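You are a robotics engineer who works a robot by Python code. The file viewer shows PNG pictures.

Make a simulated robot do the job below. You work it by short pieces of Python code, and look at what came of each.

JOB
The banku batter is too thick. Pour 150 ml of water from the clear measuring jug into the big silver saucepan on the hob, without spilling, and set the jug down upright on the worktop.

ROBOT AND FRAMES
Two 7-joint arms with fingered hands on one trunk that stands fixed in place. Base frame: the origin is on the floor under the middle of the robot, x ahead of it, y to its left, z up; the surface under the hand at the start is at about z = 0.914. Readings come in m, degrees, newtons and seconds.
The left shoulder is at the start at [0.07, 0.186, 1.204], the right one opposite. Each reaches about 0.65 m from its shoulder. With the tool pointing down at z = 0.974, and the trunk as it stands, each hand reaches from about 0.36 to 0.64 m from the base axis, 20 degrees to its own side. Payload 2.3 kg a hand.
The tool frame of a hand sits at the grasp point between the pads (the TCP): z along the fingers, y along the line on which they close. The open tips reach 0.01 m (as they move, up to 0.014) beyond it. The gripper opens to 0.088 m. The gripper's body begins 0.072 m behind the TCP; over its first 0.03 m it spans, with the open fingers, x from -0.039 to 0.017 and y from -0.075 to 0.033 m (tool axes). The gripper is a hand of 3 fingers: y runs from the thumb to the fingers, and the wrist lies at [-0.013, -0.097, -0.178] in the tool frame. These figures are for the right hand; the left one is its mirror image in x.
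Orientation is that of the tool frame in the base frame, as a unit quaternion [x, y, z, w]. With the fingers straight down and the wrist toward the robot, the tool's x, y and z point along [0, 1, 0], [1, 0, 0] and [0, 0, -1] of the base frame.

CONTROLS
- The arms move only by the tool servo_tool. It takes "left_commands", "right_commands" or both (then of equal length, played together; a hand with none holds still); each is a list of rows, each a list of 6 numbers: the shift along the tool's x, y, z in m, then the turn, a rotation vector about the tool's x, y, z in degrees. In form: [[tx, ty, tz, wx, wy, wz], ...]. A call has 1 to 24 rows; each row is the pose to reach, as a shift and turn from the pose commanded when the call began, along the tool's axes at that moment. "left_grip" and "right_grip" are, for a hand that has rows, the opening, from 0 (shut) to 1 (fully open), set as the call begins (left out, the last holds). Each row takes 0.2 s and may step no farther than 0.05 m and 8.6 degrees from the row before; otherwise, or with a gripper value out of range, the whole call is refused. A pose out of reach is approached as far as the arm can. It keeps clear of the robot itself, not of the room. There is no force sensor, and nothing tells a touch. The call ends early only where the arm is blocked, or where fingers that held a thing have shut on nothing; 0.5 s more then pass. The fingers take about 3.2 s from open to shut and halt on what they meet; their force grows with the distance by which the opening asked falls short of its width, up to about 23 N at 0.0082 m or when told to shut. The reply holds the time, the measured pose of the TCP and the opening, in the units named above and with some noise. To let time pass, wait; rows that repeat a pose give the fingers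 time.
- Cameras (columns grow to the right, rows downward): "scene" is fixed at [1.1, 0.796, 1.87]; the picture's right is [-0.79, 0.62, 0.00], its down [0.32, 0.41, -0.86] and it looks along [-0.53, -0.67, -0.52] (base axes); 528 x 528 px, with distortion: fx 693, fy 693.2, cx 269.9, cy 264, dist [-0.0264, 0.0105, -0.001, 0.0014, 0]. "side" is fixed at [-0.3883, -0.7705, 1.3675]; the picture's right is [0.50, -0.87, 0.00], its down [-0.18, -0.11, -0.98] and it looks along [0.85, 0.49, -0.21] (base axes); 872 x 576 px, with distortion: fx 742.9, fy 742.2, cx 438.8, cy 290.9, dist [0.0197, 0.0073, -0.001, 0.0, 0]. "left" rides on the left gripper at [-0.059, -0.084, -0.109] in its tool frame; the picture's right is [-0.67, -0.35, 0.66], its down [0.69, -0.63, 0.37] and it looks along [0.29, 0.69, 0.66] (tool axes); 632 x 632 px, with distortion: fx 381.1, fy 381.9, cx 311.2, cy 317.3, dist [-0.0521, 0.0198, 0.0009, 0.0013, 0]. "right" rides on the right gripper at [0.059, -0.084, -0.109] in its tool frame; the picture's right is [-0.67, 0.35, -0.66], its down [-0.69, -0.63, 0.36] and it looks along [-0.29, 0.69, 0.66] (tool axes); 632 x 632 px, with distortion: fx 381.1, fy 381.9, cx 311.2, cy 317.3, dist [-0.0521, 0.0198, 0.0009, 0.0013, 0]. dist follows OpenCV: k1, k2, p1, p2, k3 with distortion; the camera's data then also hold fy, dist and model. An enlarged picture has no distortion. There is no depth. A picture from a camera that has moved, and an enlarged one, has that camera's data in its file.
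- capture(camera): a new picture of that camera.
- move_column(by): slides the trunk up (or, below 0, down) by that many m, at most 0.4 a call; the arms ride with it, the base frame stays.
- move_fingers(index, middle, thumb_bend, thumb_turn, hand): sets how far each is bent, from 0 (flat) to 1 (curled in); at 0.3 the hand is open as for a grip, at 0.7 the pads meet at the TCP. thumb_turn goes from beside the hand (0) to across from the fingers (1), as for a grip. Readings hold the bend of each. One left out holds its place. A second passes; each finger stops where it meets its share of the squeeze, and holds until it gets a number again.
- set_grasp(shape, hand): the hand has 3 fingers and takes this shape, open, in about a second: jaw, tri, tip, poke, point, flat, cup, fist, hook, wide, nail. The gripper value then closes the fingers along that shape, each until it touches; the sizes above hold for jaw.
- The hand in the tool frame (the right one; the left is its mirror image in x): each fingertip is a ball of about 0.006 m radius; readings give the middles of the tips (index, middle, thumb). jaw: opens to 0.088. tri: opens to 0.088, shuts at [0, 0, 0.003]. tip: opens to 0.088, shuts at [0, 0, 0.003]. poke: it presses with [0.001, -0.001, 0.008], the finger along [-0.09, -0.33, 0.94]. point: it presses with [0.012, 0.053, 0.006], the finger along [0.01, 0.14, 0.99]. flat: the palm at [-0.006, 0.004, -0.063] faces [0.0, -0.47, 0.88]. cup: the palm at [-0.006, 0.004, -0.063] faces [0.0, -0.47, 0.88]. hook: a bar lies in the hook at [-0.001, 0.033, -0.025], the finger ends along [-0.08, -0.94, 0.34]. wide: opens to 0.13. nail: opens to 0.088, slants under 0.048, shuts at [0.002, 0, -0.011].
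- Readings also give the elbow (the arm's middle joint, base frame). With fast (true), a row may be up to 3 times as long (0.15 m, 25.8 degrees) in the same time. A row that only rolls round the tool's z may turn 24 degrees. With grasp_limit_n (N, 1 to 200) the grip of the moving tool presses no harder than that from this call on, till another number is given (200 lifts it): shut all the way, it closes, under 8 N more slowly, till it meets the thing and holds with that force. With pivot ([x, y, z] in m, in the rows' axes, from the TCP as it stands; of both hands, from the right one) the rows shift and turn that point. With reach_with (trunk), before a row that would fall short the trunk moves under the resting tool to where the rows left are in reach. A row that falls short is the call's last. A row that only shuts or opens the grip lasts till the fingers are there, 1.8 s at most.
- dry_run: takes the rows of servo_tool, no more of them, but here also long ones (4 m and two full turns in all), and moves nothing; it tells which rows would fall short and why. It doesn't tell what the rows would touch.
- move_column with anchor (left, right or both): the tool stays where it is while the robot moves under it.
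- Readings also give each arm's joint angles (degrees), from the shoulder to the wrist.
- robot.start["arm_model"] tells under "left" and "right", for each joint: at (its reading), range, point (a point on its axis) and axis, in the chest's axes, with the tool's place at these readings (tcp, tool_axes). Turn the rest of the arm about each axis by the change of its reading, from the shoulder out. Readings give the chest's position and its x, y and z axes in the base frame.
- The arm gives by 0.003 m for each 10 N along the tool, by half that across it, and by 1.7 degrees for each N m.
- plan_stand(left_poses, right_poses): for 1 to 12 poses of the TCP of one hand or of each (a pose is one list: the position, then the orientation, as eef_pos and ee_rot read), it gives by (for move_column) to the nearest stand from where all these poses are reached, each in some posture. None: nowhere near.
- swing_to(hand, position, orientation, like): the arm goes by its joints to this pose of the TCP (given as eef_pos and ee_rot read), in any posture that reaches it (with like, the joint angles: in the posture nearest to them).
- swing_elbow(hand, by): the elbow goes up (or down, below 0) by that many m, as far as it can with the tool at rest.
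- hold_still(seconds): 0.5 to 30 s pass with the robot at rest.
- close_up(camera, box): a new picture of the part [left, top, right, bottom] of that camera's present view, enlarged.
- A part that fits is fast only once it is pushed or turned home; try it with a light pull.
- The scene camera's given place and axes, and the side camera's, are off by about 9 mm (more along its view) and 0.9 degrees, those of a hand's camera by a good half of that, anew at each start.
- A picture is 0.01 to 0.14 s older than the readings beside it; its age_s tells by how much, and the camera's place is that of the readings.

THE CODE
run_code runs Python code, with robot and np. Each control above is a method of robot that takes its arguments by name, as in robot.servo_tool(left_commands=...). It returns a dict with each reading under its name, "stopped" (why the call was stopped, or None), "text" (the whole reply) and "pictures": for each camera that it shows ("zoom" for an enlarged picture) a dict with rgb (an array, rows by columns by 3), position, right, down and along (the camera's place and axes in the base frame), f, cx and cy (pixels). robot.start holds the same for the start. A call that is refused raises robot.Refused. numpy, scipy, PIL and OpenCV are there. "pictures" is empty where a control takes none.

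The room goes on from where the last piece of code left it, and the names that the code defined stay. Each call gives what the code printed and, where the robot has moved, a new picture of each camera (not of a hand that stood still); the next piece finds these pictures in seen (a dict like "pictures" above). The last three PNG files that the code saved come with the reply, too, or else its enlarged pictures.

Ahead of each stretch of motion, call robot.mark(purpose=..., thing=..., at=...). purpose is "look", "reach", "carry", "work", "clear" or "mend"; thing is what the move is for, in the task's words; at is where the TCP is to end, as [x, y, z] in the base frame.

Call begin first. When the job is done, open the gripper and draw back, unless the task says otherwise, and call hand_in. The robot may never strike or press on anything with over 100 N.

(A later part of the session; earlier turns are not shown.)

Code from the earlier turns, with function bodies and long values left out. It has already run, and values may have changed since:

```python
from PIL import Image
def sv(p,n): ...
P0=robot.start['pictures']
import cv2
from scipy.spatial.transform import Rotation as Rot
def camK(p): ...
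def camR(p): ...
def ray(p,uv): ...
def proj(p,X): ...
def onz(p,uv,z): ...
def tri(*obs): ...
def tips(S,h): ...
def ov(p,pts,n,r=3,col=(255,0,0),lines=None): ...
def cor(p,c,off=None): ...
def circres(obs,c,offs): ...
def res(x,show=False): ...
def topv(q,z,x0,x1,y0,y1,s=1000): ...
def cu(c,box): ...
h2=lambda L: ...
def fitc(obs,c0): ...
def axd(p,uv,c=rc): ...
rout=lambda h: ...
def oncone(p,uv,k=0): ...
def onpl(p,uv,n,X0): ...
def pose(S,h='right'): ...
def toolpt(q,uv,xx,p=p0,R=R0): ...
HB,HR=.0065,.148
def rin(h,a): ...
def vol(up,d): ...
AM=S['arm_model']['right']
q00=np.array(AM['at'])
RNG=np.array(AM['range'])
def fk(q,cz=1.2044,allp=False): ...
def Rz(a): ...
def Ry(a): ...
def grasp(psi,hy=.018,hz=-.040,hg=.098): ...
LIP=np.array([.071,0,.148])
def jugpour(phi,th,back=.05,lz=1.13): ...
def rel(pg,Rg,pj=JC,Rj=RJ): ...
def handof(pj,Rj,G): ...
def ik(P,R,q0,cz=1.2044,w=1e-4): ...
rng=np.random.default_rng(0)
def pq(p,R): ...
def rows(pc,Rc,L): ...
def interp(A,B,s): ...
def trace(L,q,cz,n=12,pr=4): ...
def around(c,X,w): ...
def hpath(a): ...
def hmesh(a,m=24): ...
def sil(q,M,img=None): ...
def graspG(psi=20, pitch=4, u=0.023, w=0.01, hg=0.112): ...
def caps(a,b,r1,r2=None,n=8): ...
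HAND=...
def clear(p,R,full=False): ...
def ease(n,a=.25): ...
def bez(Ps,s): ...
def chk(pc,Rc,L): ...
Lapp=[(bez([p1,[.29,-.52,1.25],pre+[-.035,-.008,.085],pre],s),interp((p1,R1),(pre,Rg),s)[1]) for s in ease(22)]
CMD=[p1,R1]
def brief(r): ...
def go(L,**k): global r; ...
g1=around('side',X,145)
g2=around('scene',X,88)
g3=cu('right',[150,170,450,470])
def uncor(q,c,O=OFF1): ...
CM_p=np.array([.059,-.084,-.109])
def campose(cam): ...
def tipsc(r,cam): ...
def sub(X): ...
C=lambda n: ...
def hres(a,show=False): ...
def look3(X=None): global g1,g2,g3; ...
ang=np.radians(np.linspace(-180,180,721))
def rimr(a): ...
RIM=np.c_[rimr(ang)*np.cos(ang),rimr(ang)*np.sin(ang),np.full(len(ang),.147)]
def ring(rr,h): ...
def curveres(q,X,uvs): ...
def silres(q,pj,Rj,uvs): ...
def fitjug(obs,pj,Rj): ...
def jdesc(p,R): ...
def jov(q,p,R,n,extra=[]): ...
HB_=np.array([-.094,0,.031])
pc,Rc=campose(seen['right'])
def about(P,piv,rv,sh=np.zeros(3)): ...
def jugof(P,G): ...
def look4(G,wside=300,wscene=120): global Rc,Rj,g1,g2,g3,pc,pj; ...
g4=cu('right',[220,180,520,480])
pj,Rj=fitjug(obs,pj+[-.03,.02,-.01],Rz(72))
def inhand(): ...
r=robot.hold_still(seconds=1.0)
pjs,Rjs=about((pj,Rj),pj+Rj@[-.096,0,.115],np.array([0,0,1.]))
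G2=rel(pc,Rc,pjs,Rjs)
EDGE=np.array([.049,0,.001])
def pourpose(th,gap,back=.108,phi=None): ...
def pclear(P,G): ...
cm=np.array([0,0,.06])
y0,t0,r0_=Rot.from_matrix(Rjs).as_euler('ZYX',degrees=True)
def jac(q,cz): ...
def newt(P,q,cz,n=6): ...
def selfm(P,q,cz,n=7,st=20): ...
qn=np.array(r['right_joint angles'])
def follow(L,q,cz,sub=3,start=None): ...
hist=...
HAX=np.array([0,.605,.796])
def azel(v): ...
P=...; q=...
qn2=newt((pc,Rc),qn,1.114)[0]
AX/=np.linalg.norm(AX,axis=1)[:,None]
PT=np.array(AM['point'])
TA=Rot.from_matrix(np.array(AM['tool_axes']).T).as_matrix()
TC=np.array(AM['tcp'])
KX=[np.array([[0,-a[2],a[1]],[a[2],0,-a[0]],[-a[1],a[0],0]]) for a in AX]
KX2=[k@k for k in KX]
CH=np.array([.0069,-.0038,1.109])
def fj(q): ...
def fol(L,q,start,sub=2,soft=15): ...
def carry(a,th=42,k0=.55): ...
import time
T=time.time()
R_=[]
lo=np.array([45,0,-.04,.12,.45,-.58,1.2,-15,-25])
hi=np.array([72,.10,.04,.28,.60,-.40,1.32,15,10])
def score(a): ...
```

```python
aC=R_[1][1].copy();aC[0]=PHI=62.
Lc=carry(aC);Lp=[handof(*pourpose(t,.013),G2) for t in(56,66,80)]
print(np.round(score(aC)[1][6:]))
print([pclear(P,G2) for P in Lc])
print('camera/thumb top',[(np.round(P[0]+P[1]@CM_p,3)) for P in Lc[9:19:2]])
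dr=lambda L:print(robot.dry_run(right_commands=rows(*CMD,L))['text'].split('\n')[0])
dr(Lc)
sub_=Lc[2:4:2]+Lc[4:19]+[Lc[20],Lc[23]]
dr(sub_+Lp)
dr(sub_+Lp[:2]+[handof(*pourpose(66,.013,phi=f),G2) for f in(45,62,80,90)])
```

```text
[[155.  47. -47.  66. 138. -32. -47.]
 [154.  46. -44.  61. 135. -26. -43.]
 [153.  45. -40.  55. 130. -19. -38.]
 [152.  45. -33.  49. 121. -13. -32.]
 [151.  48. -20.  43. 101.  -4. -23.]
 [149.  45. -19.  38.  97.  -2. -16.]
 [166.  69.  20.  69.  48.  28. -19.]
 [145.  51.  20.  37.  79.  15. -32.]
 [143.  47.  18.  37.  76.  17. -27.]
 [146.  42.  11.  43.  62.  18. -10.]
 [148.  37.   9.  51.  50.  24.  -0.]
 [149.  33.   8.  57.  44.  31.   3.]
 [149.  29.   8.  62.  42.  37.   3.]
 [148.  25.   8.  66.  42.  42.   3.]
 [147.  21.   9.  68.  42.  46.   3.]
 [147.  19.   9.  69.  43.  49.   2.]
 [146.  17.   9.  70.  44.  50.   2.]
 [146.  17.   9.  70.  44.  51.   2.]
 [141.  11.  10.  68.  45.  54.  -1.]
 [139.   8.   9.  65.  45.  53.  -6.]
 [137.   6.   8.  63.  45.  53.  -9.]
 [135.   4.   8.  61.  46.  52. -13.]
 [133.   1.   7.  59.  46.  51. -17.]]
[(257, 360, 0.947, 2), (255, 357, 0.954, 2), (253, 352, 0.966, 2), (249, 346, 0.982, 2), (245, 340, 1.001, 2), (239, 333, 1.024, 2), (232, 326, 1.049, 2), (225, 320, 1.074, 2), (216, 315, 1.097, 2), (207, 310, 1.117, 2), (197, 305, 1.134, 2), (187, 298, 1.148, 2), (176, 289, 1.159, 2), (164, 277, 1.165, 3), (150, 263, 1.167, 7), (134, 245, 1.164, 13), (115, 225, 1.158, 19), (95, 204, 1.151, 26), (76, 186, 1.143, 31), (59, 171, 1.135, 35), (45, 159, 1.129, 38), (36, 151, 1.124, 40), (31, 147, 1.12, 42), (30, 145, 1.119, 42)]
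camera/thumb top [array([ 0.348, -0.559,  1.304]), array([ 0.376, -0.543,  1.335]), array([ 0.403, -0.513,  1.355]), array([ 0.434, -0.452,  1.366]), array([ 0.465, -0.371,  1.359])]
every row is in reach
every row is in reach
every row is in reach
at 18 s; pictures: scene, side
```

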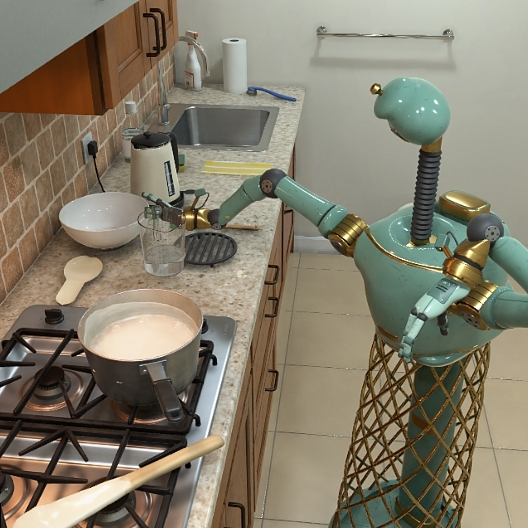

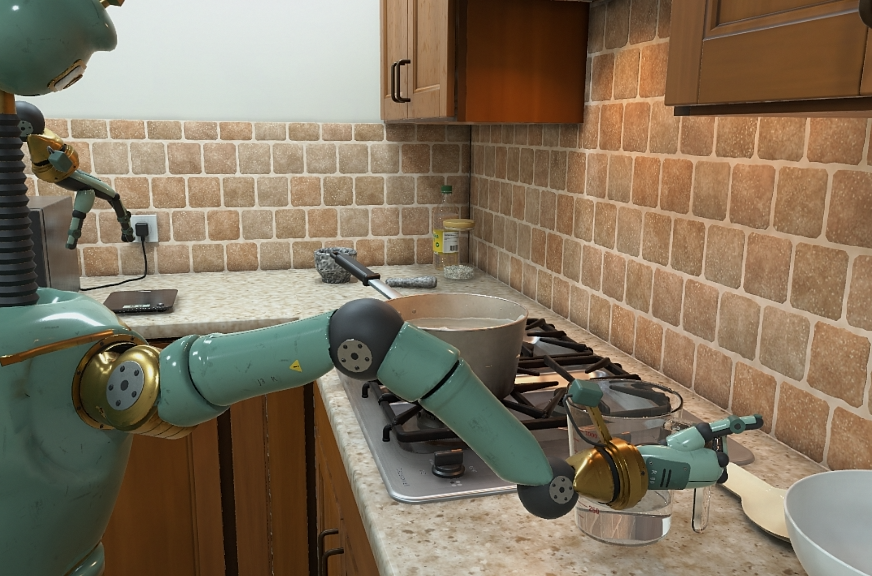

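```python
def score2(a):
    Lc=carry(a);Lp=[handof(*pourpose(t,.013,phi=a[0]),G2) for t in(56,66)];Q=fol(Lc+Lp,qn,(pc,Rc),3)
    mg=np.minimum(Q-RNG[:,0],RNG[:,1]-Q);jump=np.abs(np.diff(Q[:24],axis=0)).max();top=max(((HAND['thumb'][:,:3]@P[1].T+P[0])[:,2]+HAND['thumb'][:,3]).max() for P in Lc[:16])
    sm=min(np.linalg.svd(fj(q)[2])[1][-1] for q in Q)*57.3
    return min(mg[:,1:].min(),18)+.3*min(mg[24:,4].min(),60)-jump+100*sm-500*max(top-1.345,0),Q,jump,sm,top
best=(score2(aC),aC);print(best[0][0],best[0][2:])
T=time.time()
while time.time()-T<25:
    a=best[1]+rng.normal(size=9)*np.array([0,.01,.008,.015,.012,.012,.012,3,3])*rng.choice([.3,1]);s_=score2(a)
    if s_[0]>best[0][0]: best=(s_,a)
aC=best[1];print(aC,best[0][0],best[0][2:]);Lc=carry(aC);print(chk(pc,Rc,Lc))
for q,P in zip(best[0][1],Lc): print(np.round(q),P[0],pclear(P,G2))
sub_=Lc[2:4:2]+Lc[4:19]+[Lc[20],Lc[23]]
dr(Lc);dr(sub_+Lp[:2]+[handof(*pourpose(66,.013,phi=f),G2) for f in(45,62,80,90)])
look4(G2)
```

```text
-7.4071738916195375 (np.float64(35.29939446369475), np.float64(0.020674472209671085), np.float64(1.359616495752783))
[62.      0.0701  0.0189  0.1657  0.5273 -0.5684  1.2963 -1.2094  8.4062] 12.86603502171545 (np.float64(20.552451449090995), np.float64(0.04436329533567863), np.float64(1.3582918827053887))
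(np.float64(0.036332205068538986), np.float64(6.643597638738323))
[153.  62. -50.  71. 137. -50. -54.] [ 0.3702 -0.6592  1.0792] (257, 360, 0.947, 2)
[154.  60. -50.  71. 137. -49. -54.] [ 0.3728 -0.6585  1.0854] (255, 357, 0.953, 2)
[154.  59. -50.  71. 138. -48. -53.] [ 0.3772 -0.6574  1.0955] (252, 353, 0.963, 2)
[155.  56. -50.  72. 138. -46. -52.] [ 0.3836 -0.656   1.1094] (249, 347, 0.977, 2)
[155.  54. -50.  71. 138. -43. -51.] [ 0.3921 -0.6543  1.1269] (244, 340, 0.994, 2)
[155.  51. -49.  70. 138. -40. -49.] [ 0.4029 -0.6522  1.1476] (238, 333, 1.015, 2)
[155.  48. -48.  67. 136. -35. -46.] [ 0.4161 -0.6494  1.1709] (231, 326, 1.039, 2)
[155.  46. -45.  63. 133. -29. -42.] [ 0.4309 -0.6457  1.1952] (223, 320, 1.063, 2)
[153.  45. -41.  57. 128. -24. -36.] [ 0.446  -0.6412  1.2176] (214, 314, 1.086, 2)
[152.  45. -37.  52. 120. -18. -29.] [ 0.461  -0.6353  1.2378] (204, 309, 1.106, 2)
[150.  44. -31.  46. 106. -13. -17.] [ 0.4757 -0.6278  1.2557] (193, 303, 1.124, 2)
[145.  42. -32.  40.  91. -12.   4.] [ 0.49   -0.6183  1.271 ] (183, 296, 1.14, 2)
[141.  37. -37.  36.  85. -13.  21.] [ 0.5036 -0.6065  1.2836] (171, 287, 1.152, 2)
[139.  33. -40.  35.  82. -12.  27.] [ 0.5171 -0.59    1.2952] (160, 276, 1.16, 3)
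[140.  30. -38.  38.  84.  -8.  22.] [ 0.5305 -0.5678  1.306 ] (147, 263, 1.164, 7)
[146.  32. -18.  44.  63.   5.  17.] [ 0.5437 -0.54    1.3145] (132, 246, 1.163, 13)
[148.  30.  -9.  51.  51.  15.  17.] [ 0.5564 -0.5065  1.3195] (114, 226, 1.158, 19)
[149.  25.  -8.  57.  46.  23.  18.] [ 0.5673 -0.4719  1.3199] (95, 205, 1.151, 26)
[149.  20.  -8.  62.  45.  29.  18.] [ 0.576  -0.4396  1.3167] (76, 187, 1.144, 31)
[148.  15.  -8.  66.  47.  33.  16.] [ 0.5826 -0.4115  1.3116] (59, 172, 1.136, 35)
[148.  11.  -8.  68.  49.  37.  15.] [ 0.5873 -0.3888  1.3059] (46, 160, 1.129, 38)
[147.   8.  -7.  69.  51.  40.  14.] [ 0.5904 -0.372   1.301 ] (36, 152, 1.124, 40)
[146.   6.  -7.  70.  52.  42.  13.] [ 0.5922 -0.3618  1.2977] (31, 147, 1.12, 42)
[146.   6.  -7.  70.  53.  42.  12.] [ 0.5927 -0.3584  1.2966] (30, 145, 1.119, 42)
every row is in reach
every row is in reach
predicted:
base [ 0.3543 -0.578   0.9466] yaw,pitch,roll [68.62  1.6  -1.91] tilt 2.49 lowest 0.9445 lip [ 0.3771 -0.5062  1.0925]
at 18 s; pictures: scene, side, g1.png, g2.png
```

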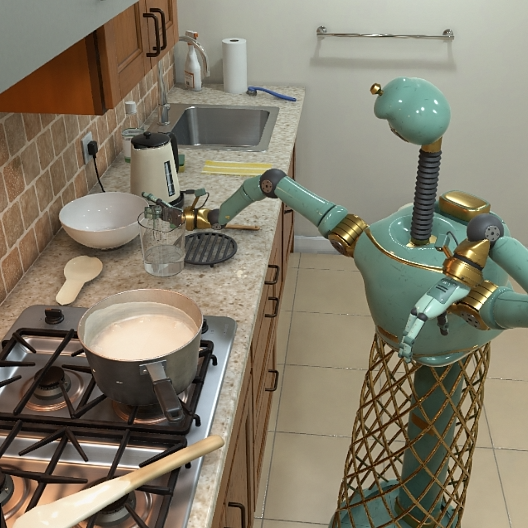

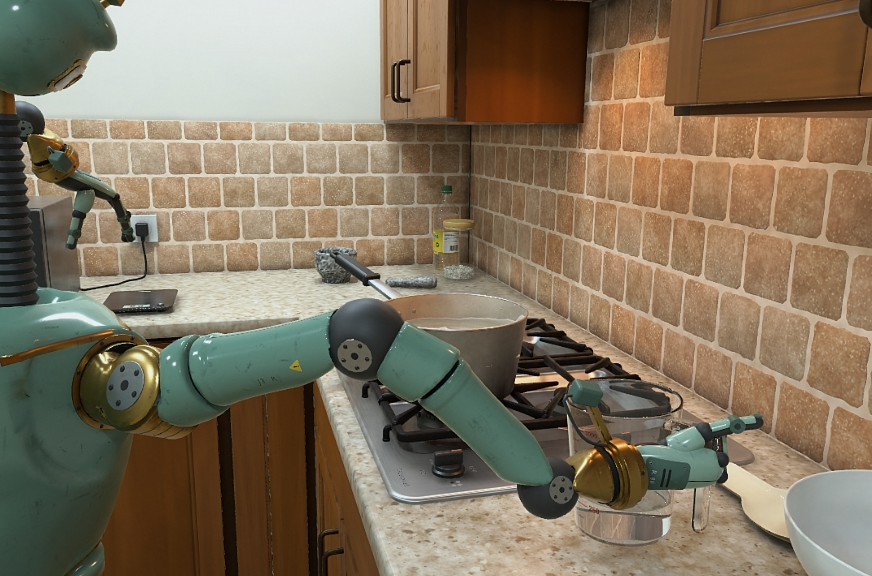

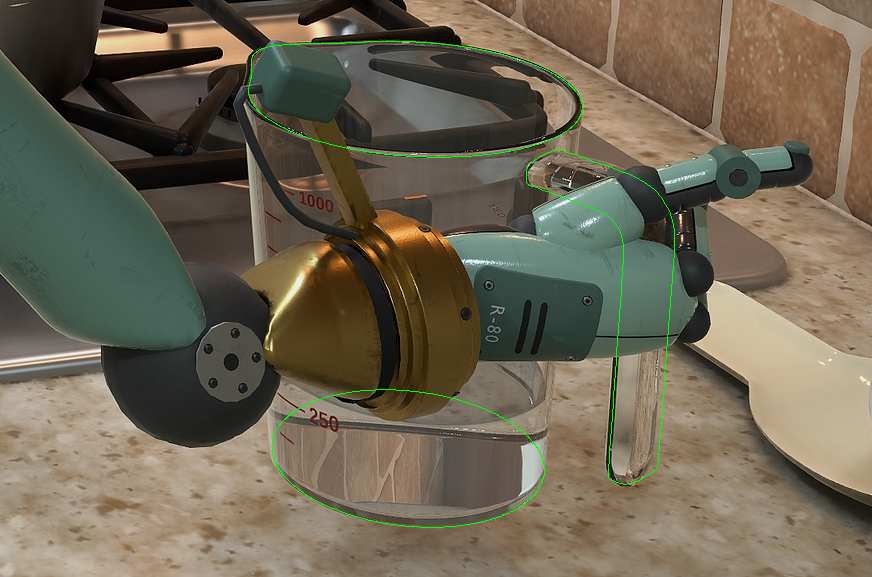

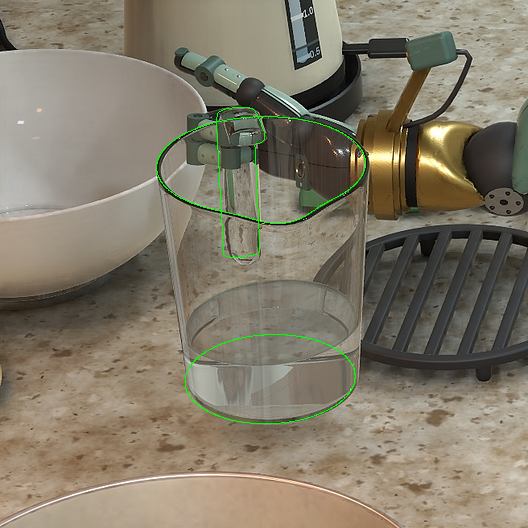

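```python
robot.mark(purpose='carry',thing='clear measuring jug',at=[float(v) for v in Lc[-1][0]])
LIFTED=tuple(CMD);Lcarry=Lc
go(Lc)
look4(G2,270,140)
ov(g3,None,'g3.png',lines=[RIM[:150]@Rj.T+pj,RIM[-150:]@Rj.T+pj])
```

```text
{'t': 23.6, 'stopped': None, 'right_eef_pos': [0.593, -0.3573, 1.2984], 'right_ee_rot': [0.727, 0.109, 0.646, 0.206], 'right_gripper_width': 0.0, 'right_bend': [1.0, 1.0, 0.77, 0.13], 'right_fingertips': [[0.0058, -0.005, -0.0527], [-0.0075, -0.0011, -0.0547], [0.0414, 0.0394, -0.0357]], 'right_joint angles': [147.3, 8.7, -3.9, 71.1, 50.0, 44.3, 11.5], 'right_elbow': [0.2131, -0.2207, 1.2917], 'chest position': [0.007, 0.0001, 1.114]}
["right joints allow a turn about the tool's z of: [60.0, -130.0]"]
err mm [0.3 1.1 1.8] deg [ 0.27 -0.04 -0.02]
predicted:
base [ 0.5372 -0.362   1.1524] yaw,pitch,roll [62.21 41.79  0.32] tilt 41.79 lowest 1.1198 lip [ 0.6085 -0.2283  1.2155]
at 24 s; pictures: scene, right, side, g1.png, g2.png, g3.png
```

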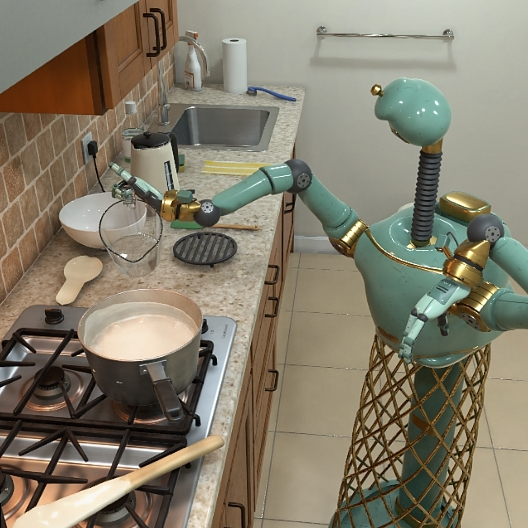

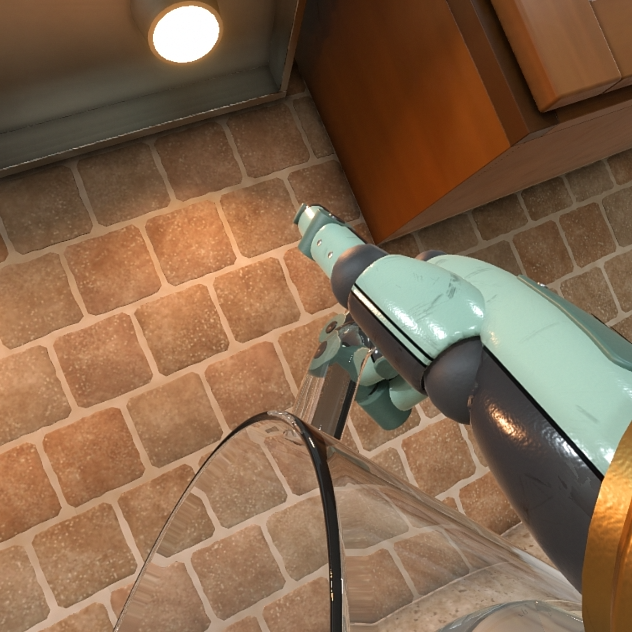

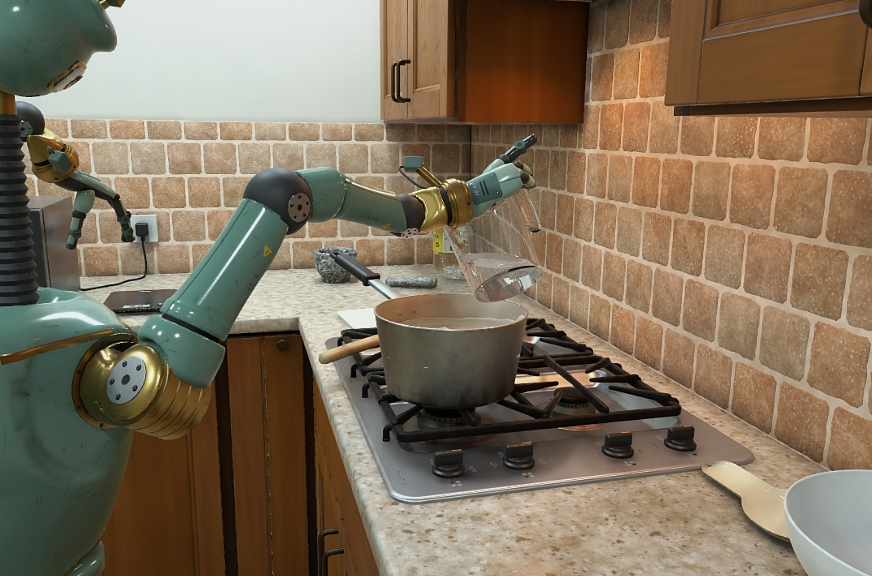

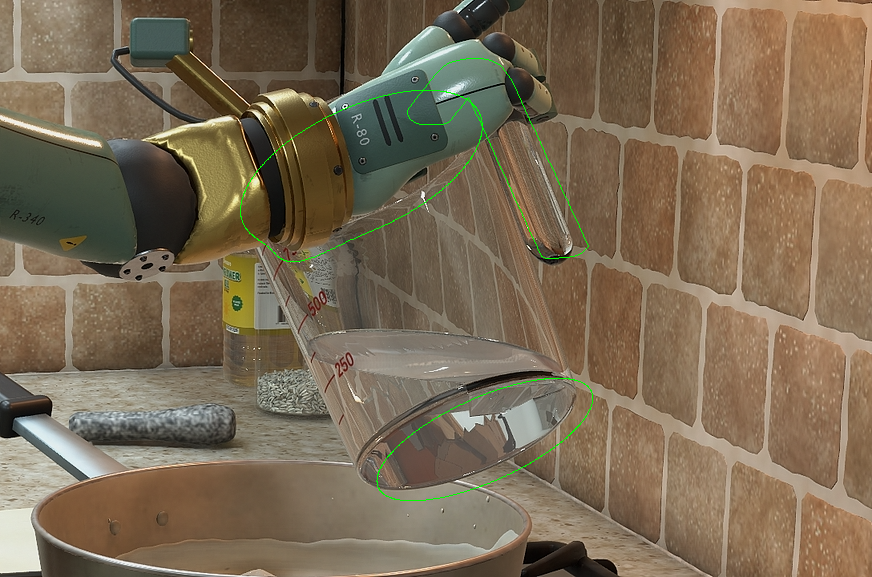

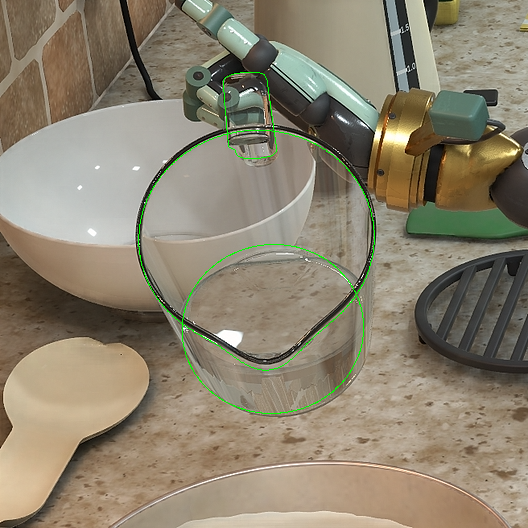

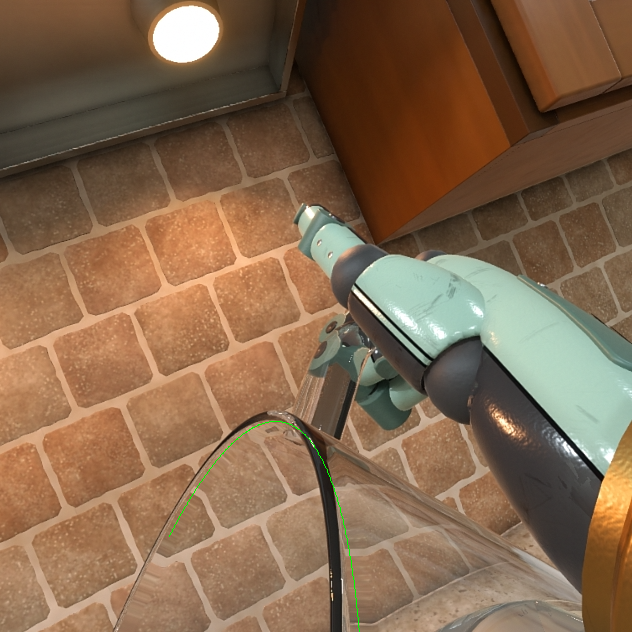

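```python
def sharp():
    global g1,g2,g3,g4,pc,Rc
    raw=robot.capture(camera='right')['pictures']['right'];g3=cor(raw,'right');pc,Rc=campose(raw)
    g1=around('side',pj+Rj@[-.005,0,.055],175);g2=around('scene',pj+Rj@[-.005,0,.08],92)
    sv(g1,'g1.png');Image.fromarray(g2['rgb'].astype('uint8')).resize((1056,1056),Image.LANCZOS).save('g2.png')
sharp()
```

```text
at 24 s; pictures: g1.png, g2.png
```

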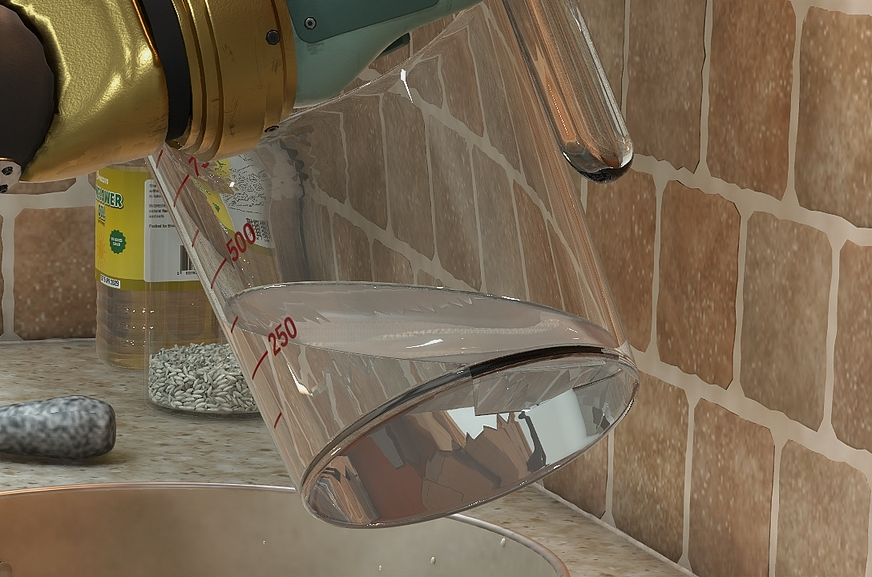

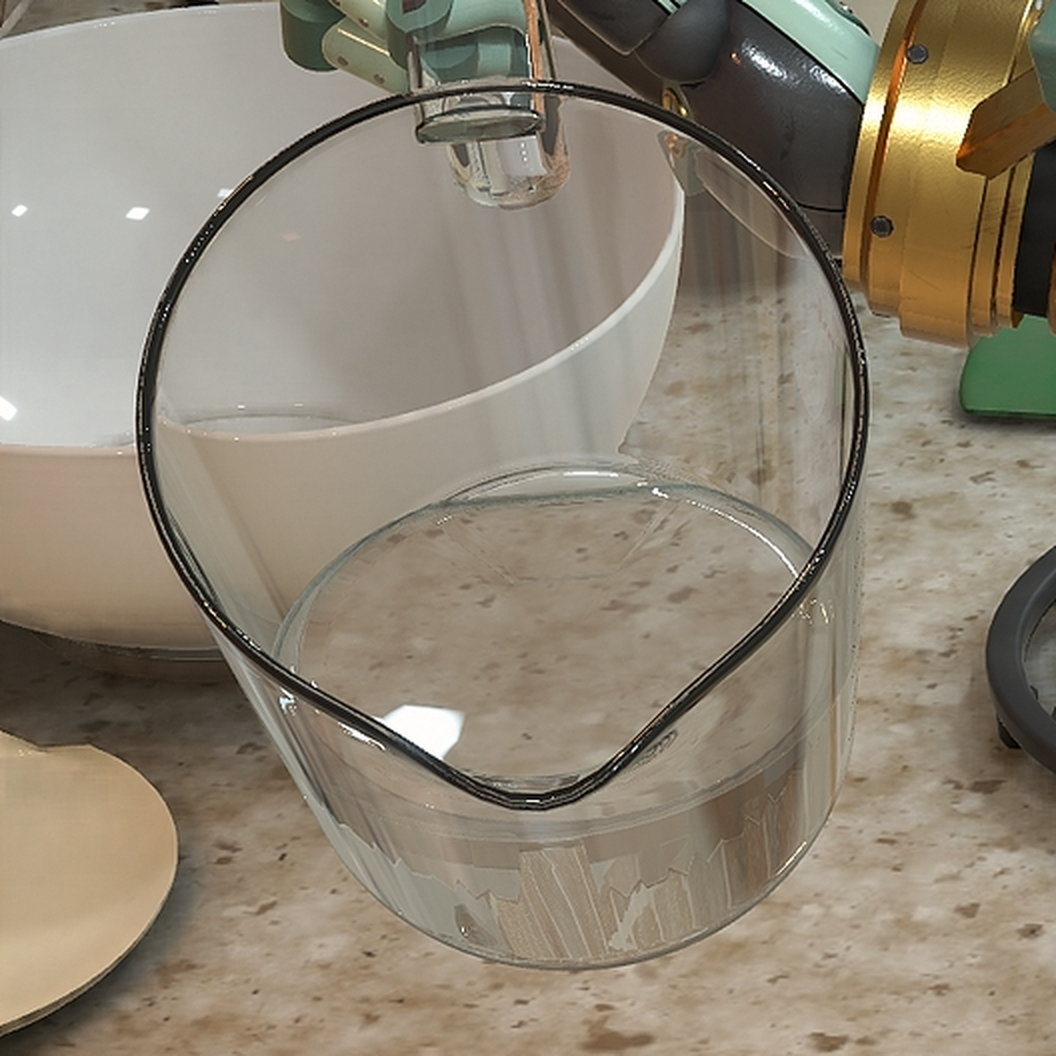

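```python
BOT=ring(.0502,.002)
def darkrim(q,p,R,idx,rad=14):
    g=cv2.GaussianBlur(np.asarray(q['rgb']).astype('float32').mean(2),(0,0),1.2);Uv=proj(q,RIM@R.T+p);out=[]
    from scipy.ndimage import map_coordinates as mc
    for i in idx:
        t=Uv[min(i+1,720)]-Uv[max(i-1,0)];t/=np.linalg.norm(t);n=np.array([-t[1],t[0]]);s=np.arange(-rad,rad,.25);f=lambda o:np.mean([mc(g,(Uv[i]+(s+o)[:,None]*n+k*t).T[::-1],order=1,mode='nearest') for k in(-3,0,3)],0)
        sc=np.minimum(f(4),f(-4))-f(0);j=np.argmax(sc)
        if sc[j]>15: out.append(tuple(Uv[i]+s[j]*n))
    return out
obs=[(g2,RIM,h2([(145,420),(165,305),(225,208),(310,138),(400,102),(560,89),(650,111),(780,198),(840,290),(862,420),(835,530),(770,625),(690,695),(620,762),(580,792),(535,803),(490,795),(440,768),(370,727),(290,682),(215,615),(165,520)])),
(g1,BOT,[(302,495),(325,520),(370,528),(430,520),(500,497),(570,461),(620,418),(639,380)]),(g2,BOT,h2([(370,890),(450,944),(590,968),(700,940),(780,880),(835,805)])),
(g1,'s',[(165,200),(230,345),(290,475),(625,330),(580,210)]),(g2,'s',h2([(250,705),(320,828),(862,600),(853,740)])),(g1,HB_,(606,177)),
(g3,RIM,[(120,618),(150,555),(185,492),(225,440),(255,418),(280,414),(303,430),(323,475),(334,540),(337,610)])]
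pj,Rj=fitjug(obs,pj,Rj);jdesc(pj,Rj);inhand();G3=rel(pc,Rc,pj,Rj)
from scipy.optimize import brentq
def level(R,V): up=R[2];return brentq(lambda d:vol(up,d)-V,-.08,.2,xtol=1e-5)
def wline(p,R,V):
    up=R[2];d=level(R,V);hs=np.linspace(HB,HR,300);out=[]
    for a in ang[::4]:
        rr=rin(hs,a);f=(rr*np.cos(a)*up[0]+rr*np.sin(a)*up[1]+hs*up[2])-d
        if f[0]<0:
            i=np.argmax(f>0) if (f>0).any() else -1;out.append([rr[i]*np.cos(a),rr[i]*np.sin(a),hs[i]])
    return np.array(out+out[:1])@R.T+p
jov(g1,pj,Rj,'o1.png',[wline(pj,Rj,280)]);jov(g2,pj,Rj,'o2.png',[wline(pj,Rj,280)])
def vchord(q,uvs,p,R): return [round(vol(R[2],(onpl(q,uv,R[:,2],p+R[:,2]*HB)-p)[2])) for uv in uvs]
print(vchord(g2,h2([(500,498),(560,495),(620,492)]),pj,Rj))
```

```text
res [-0.4 -0.6 -0.5 -0.3  0.4  0.7  0.7  0.8  0.7  0.5  0.1 -0.2 -0.4 -0.4
 -0.3  0.2  0.3  0.2 -0.8 -1.2 -1.  -0.1  1.5 -2.2 -1.9 -1.6 -1.7 -1.9
 -2.5 -0.6  0.1  0.4  0.5  0.3  0.7 -0.1 -0.1  0.2  0.   0.3 -0.8  1.2
  0.7  0.4  0.   0.5  1.4  0.3  0.3  0.1  0.3  0.7  0.6 -0.2 -0.8 -1.2
 -1.3]
base [ 0.5369 -0.3542  1.1536] yaw,pitch,roll [61.12 39.5   0.92] tilt 39.51 lowest 1.1225 lip [ 0.6109 -0.2249  1.2227]
0.08 x,u,w [-0.0344  0.0083 -0.0027]
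0.1 x,u,w [-0.0149  0.007   0.0015]
0.12 x,u,w [0.0046 0.0057 0.0057]
e,n,z in x,u,w [[-0.2285  0.0945  0.969 ]
 [-0.6659 -0.741  -0.0848]
 [ 0.71   -0.6646  0.2322]]
[ 0.0058 -0.0031  0.0133]
[-0.0075 -0.0006  0.0097]
[0.0414 0.0441 0.0074]
[270, 269, 268]
at 24 s; pictures: o1.png, o2.png
```

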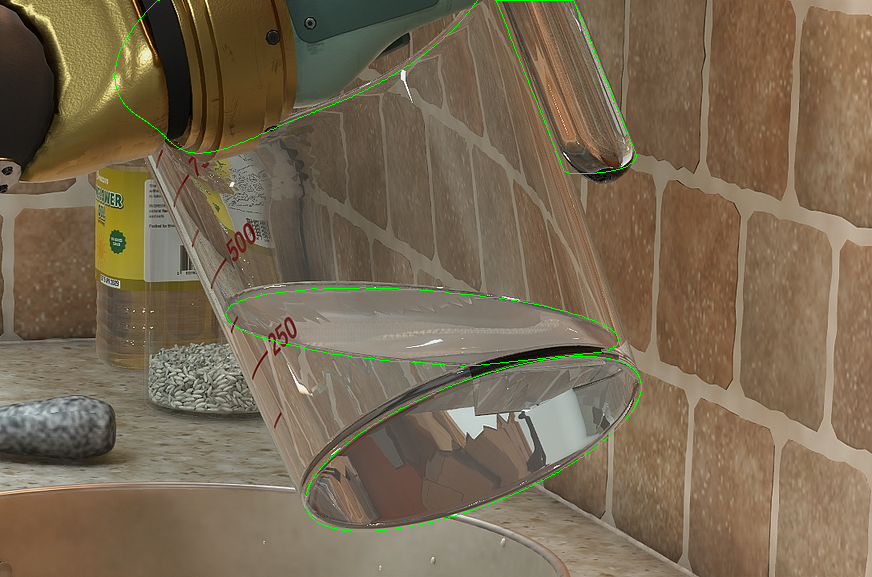

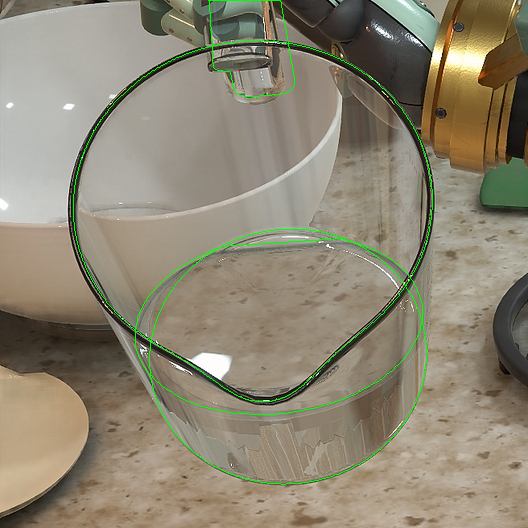

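```python
CMD[:]=pc,Rc;G=G3
pe,Re=pourpose(59,.015)
L=[]
for s in ease(20,.45):
    E,R=interp((pj+Rj@EDGE,Rj),(pe+Re@EDGE,Re),s);L.append(handof(E-R@EDGE,R,G))
print([pclear(P,G) for P in L[::4]],chk(pc,Rc,L))
robot.mark(purpose='work',thing='pour 150 ml of water from the clear measuring jug into the big silver saucepan',at=[float(v) for v in handof(*pourpose(66,.015),G)[0]])
go(L)
pj,Rj=jugof(campose(r['pictures']['right']) if 'right' in r['pictures'] else pose(r),G)
def sharp():
    global g1,g2,g3,g4,pc,Rc,pj,Rj
    raw=robot.capture(camera='right')['pictures']['right'];g3=cor(raw,'right');pc,Rc=campose(raw);pj,Rj=jugof((pc,Rc),G)
    g1=around('side',pj+Rj@[.01,0,.075],190);g2=around('scene',pj+Rj@[.012,0,.10],92)
    sv(g1,'g1.png');Image.fromarray(g2['rgb'].astype('uint8')).resize((1056,1056),Image.LANCZOS).save('g2.png')
    ov(g3,None,'g3.png',lines=[RIM[:150]@Rj.T+pj,RIM[-150:]@Rj.T+pj]);jdesc(pj,Rj)
sharp()
```

```text
[(33, 145, 1.122, 40), (31, 142, 1.119, 42), (26, 133, 1.114, 47), (21, 121, 1.107, 54), (19, 114, 1.103, 58)] (np.float64(0.006621568281426942), np.float64(1.779350433350747))
{'t': 27.6, 'stopped': None, 'right_eef_pos': [0.626, -0.2983, 1.274], 'right_ee_rot': [0.732, 0.229, 0.568, 0.299], 'right_gripper_width': 0.0, 'right_bend': [1.0, 1.0, 0.77, 0.13], 'right_fingertips': [[0.0057, -0.0039, -0.0542], [-0.0083, -0.0009, -0.0565], [0.0414, 0.0394, -0.0357]], 'right_joint angles': [139.3, 0.3, -5.4, 66.8, 47.5, 45.9, 2.8], 'right_elbow': [0.2364, -0.1896, 1.2706], 'chest position': [0.0051, 0.0007, 1.1135]}
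["right joints allow a turn about the tool's z of: [50.0, -120.0]"]
err mm [-0.7  0.7  1.9] deg [-0.18 -0.37 -0.29]
base [ 0.5497 -0.3392  1.144 ] yaw,pitch,roll [61.22 58.87 -0.66] tilt 58.87 lowest 1.102 lip [ 0.6268 -0.1952  1.1597]
at 28 s; pictures: scene, right, side, g1.png, g2.png, g3.png
```

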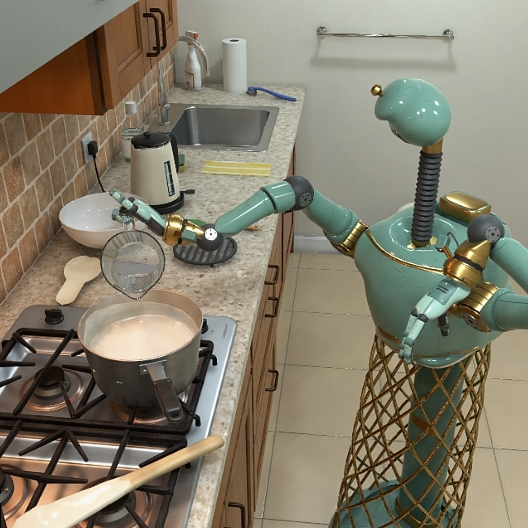

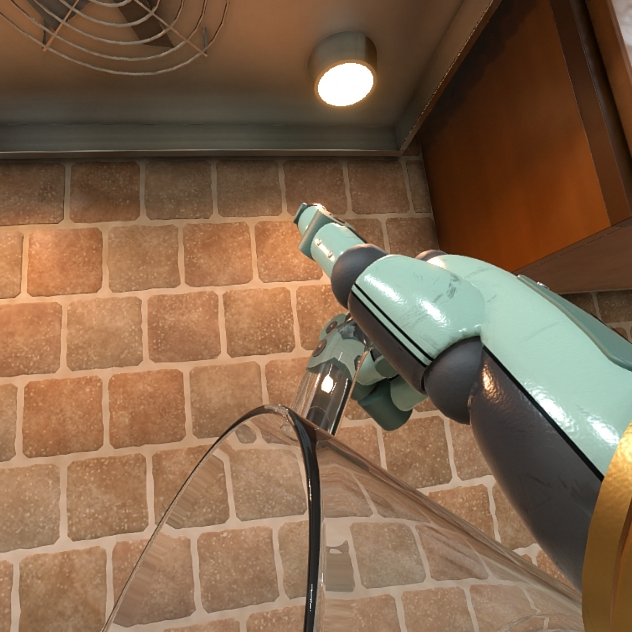

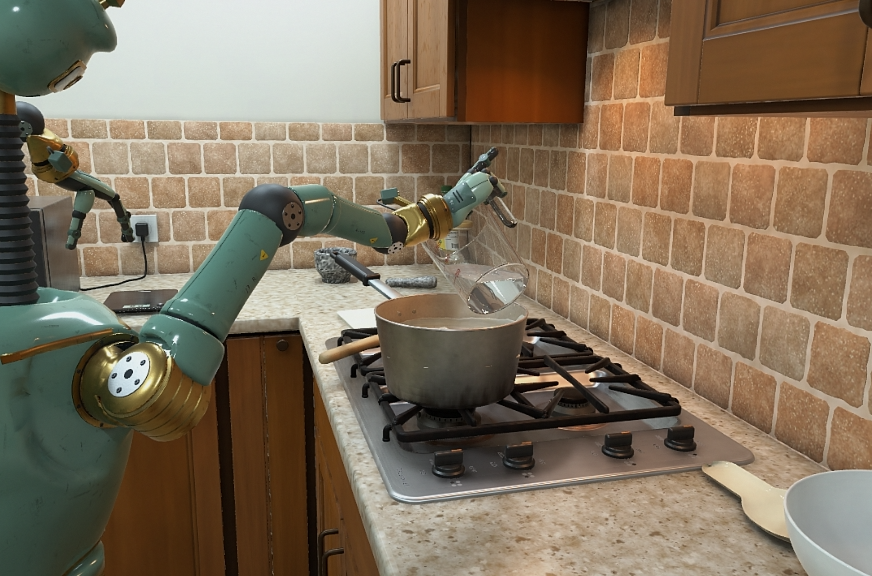

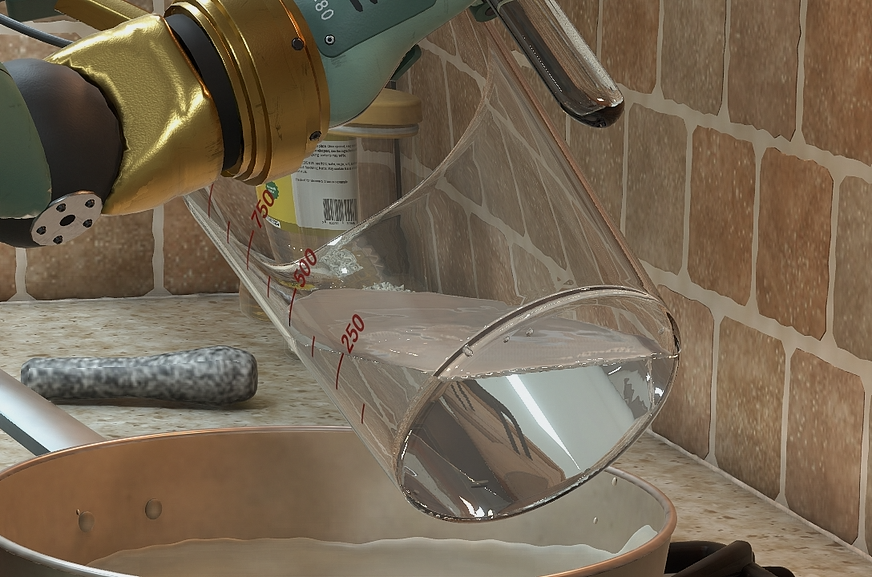

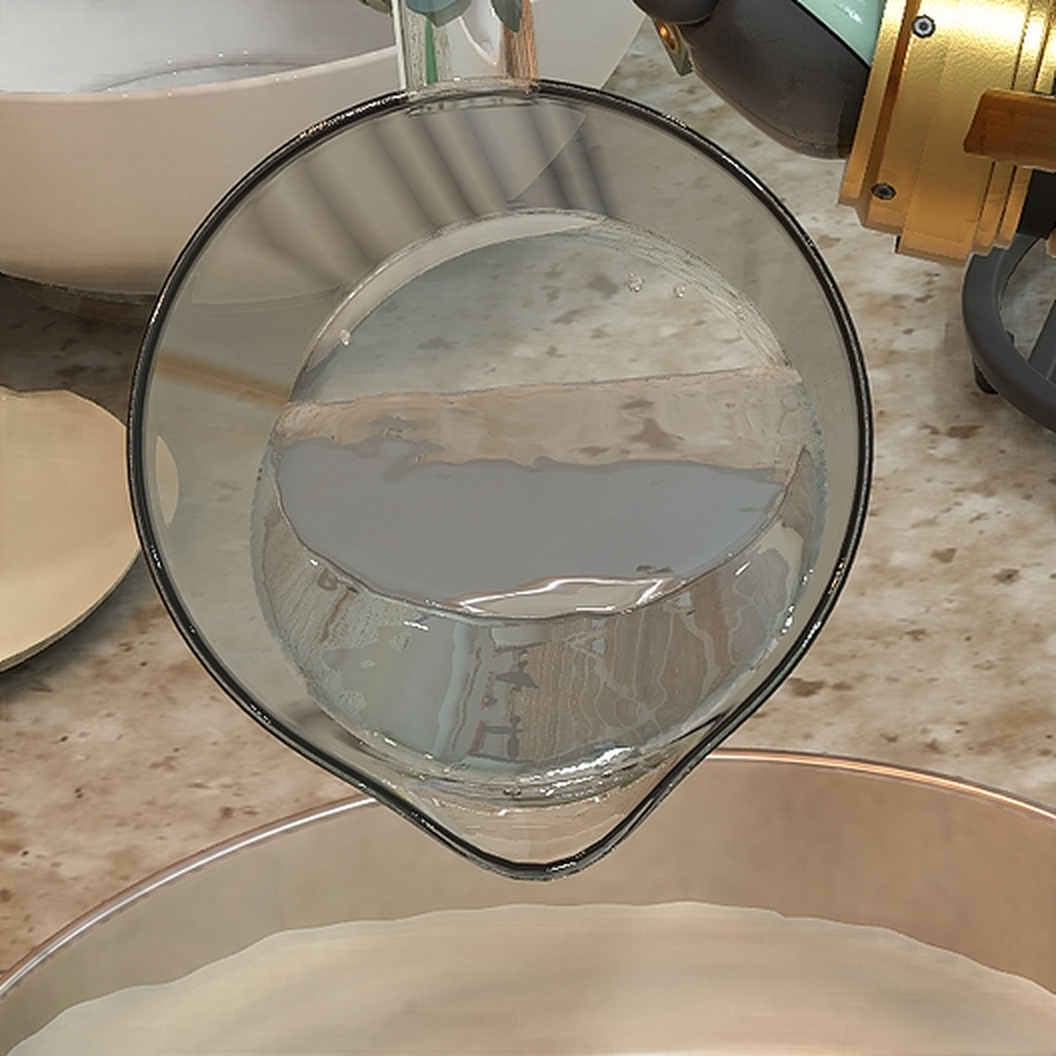

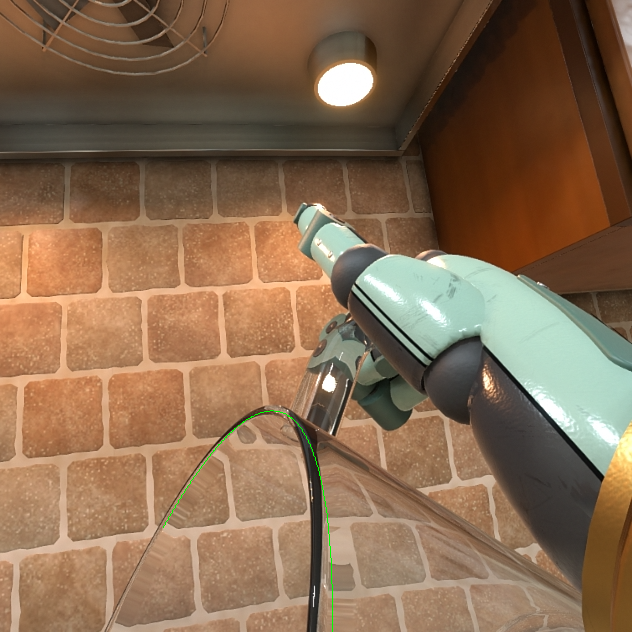

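```python
BOT=ring(.0500,.003)
def refit(bot,sils,hb):
    global pj,Rj,G
    for rad in(22,8,5):
        o2=darkrim(g2,pj,Rj,list(range(40,690,16)),min(rad,12));o3=darkrim(g3,pj,Rj,list(range(590,690,8))+list(range(10,150,14)),rad)
        o3=[u for u in o3 if 5<u[1]<626]
        obs=[(g2,RIM,o2),(g3,RIM,o3),(g1,BOT,bot),(g1,'s',sils),(g1,HB_,hb)]
        import io,contextlib
        with contextlib.redirect_stdout(io.StringIO()) as f: pj,Rj=fitjug(obs,pj,Rj)
    print(f.getvalue());jdesc(pj,Rj);G=rel(pc,Rc,pj,Rj);inhand();print('clear',pclear((pc,Rc),G))
refit([(397,470),(410,504),(440,519),(480,520),(540,505),(600,472),(650,425),(677,368),(676,322),(655,296)],[(200,222),(290,342),(380,462),(640,268),(560,137),(510,57)],(607,121))
print('scene',vchord(g2,h2([(380,396),(460,391),(540,385),(620,380),(700,373)]),pj,Rj))
def vside(q,uvs,p,R):
    out=[]
    for uv in uvs:
        o,v=ray(q,uv);n=R[:,2];X=onpl(q,uv,n,p);t=(v-(v@n)*n)/1.47;t=t+n*np.sqrt(1-t@t);X=X+t*HB/(t@n);out.append(round(vol(R[2],(X-p)[2])))
    return out
print('side',vside(g1,[(470,377),(520,372),(570,367),(620,361)],pj,Rj))
def vlip(R): return vol(R[2],((RIM*[.98,.98,1]+[0,0,.001])@R[2]).min())
print('holds',vlip(Rj))
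jov(g1,pj,Rj,'o1.png',[wline(pj,Rj,280)]);jov(g2,pj,Rj,'o2.png',[wline(pj,Rj,280)])
```

```text
res [ 1.2  1.   0.6  0.5  0.4  0.8  0.7  0.8  0.2  0.   0.   0.3 -0.2  0.2
  0.4  0.2 -0.2 -0.1 -0.1  0.7  0.6  0.7  0.   0.2  0.3  0.5  0.6  0.6
  0.9  0.7  0.1  0.7  0.2  0.3  0.4  0.5  0.5  1.1  0.6  0.6  0.7 -1.5
 -1.   1.7  1.2  0.9  0.4  0.2 -0.  -0.2 -0.5 -0.6 -0.3 -0.  -0.9 -1.7
 -1.8 -1.4 -0.9 -1.2  0.2  1.6  0.1 -0.3 -0.6 -0.7 -0.7 -1.  -0.2 -0.7]

base [ 0.5478 -0.334   1.1442] yaw,pitch,roll [62.57 57.63  2.89] tilt 57.67 lowest 1.1028 lip [ 0.6294 -0.1929  1.1634]
0.08 x,u,w [-0.0334  0.0085 -0.0022]
0.1 x,u,w [-0.0139  0.0081  0.0023]
0.12 x,u,w [0.0056 0.0077 0.0067]
e,n,z in x,u,w [[-0.2063  0.1378  0.9687]
 [-0.6767 -0.735  -0.0395]
 [ 0.7066 -0.6637  0.2449]]
[ 0.0057 -0.0028  0.0115]
[-0.0083 -0.0013  0.008 ]
[0.0414 0.0441 0.0074]
clear (20, 110, 1.102, 58)
scene [252, 252, 253, 253, 256]
side [291, 288, 286, 288]
holds 298.6402767664519
at 28 s; pictures: o1.png, o2.png
```

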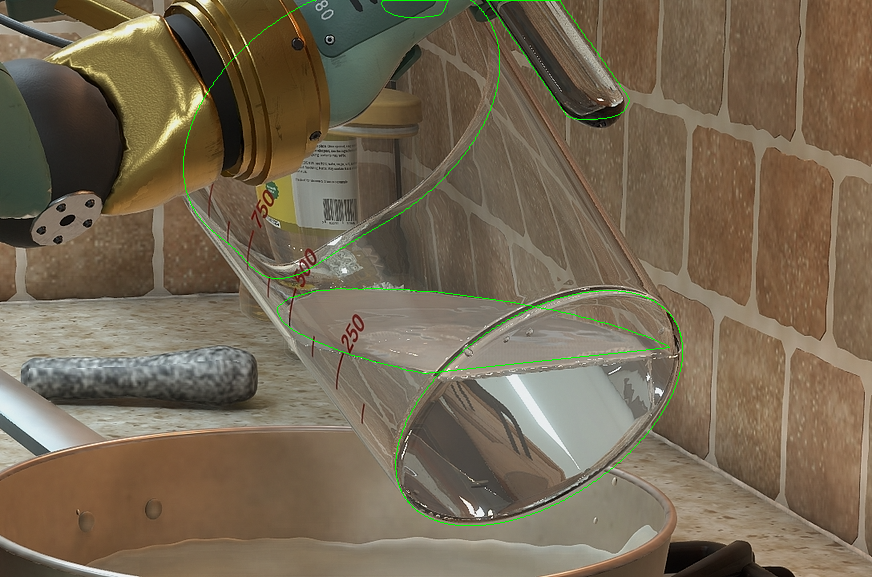

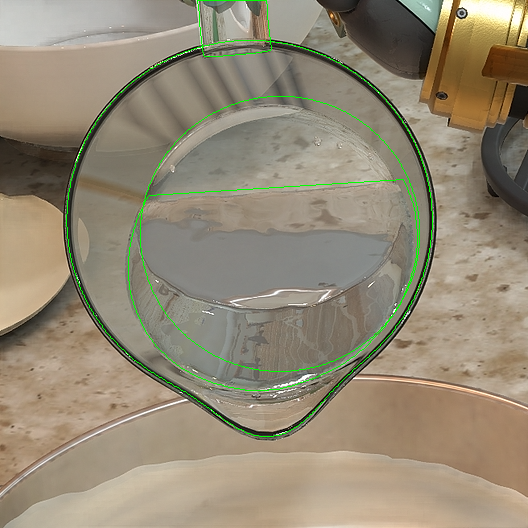

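```python
def up2(q,n): Image.fromarray(q['rgb'].astype('uint8')).resize((1056,1056),Image.LANCZOS).save(n)
lip=pj+Rj@LIP
s1=around('scene',lip+[0,0,-.05],100);s2=around('side',lip+[0,-.02,-.02],145);up2(s1,'s1.png');sv(s2,'s2.png')
s3=around('side',pj+[0,.01,0],100);sv(s3,'s3.png')
PAN_BEFORE=cu('scene',[60,270,230,440])
```

```text
at 32 s; pictures: s1.png, s2.png, s3.png
```

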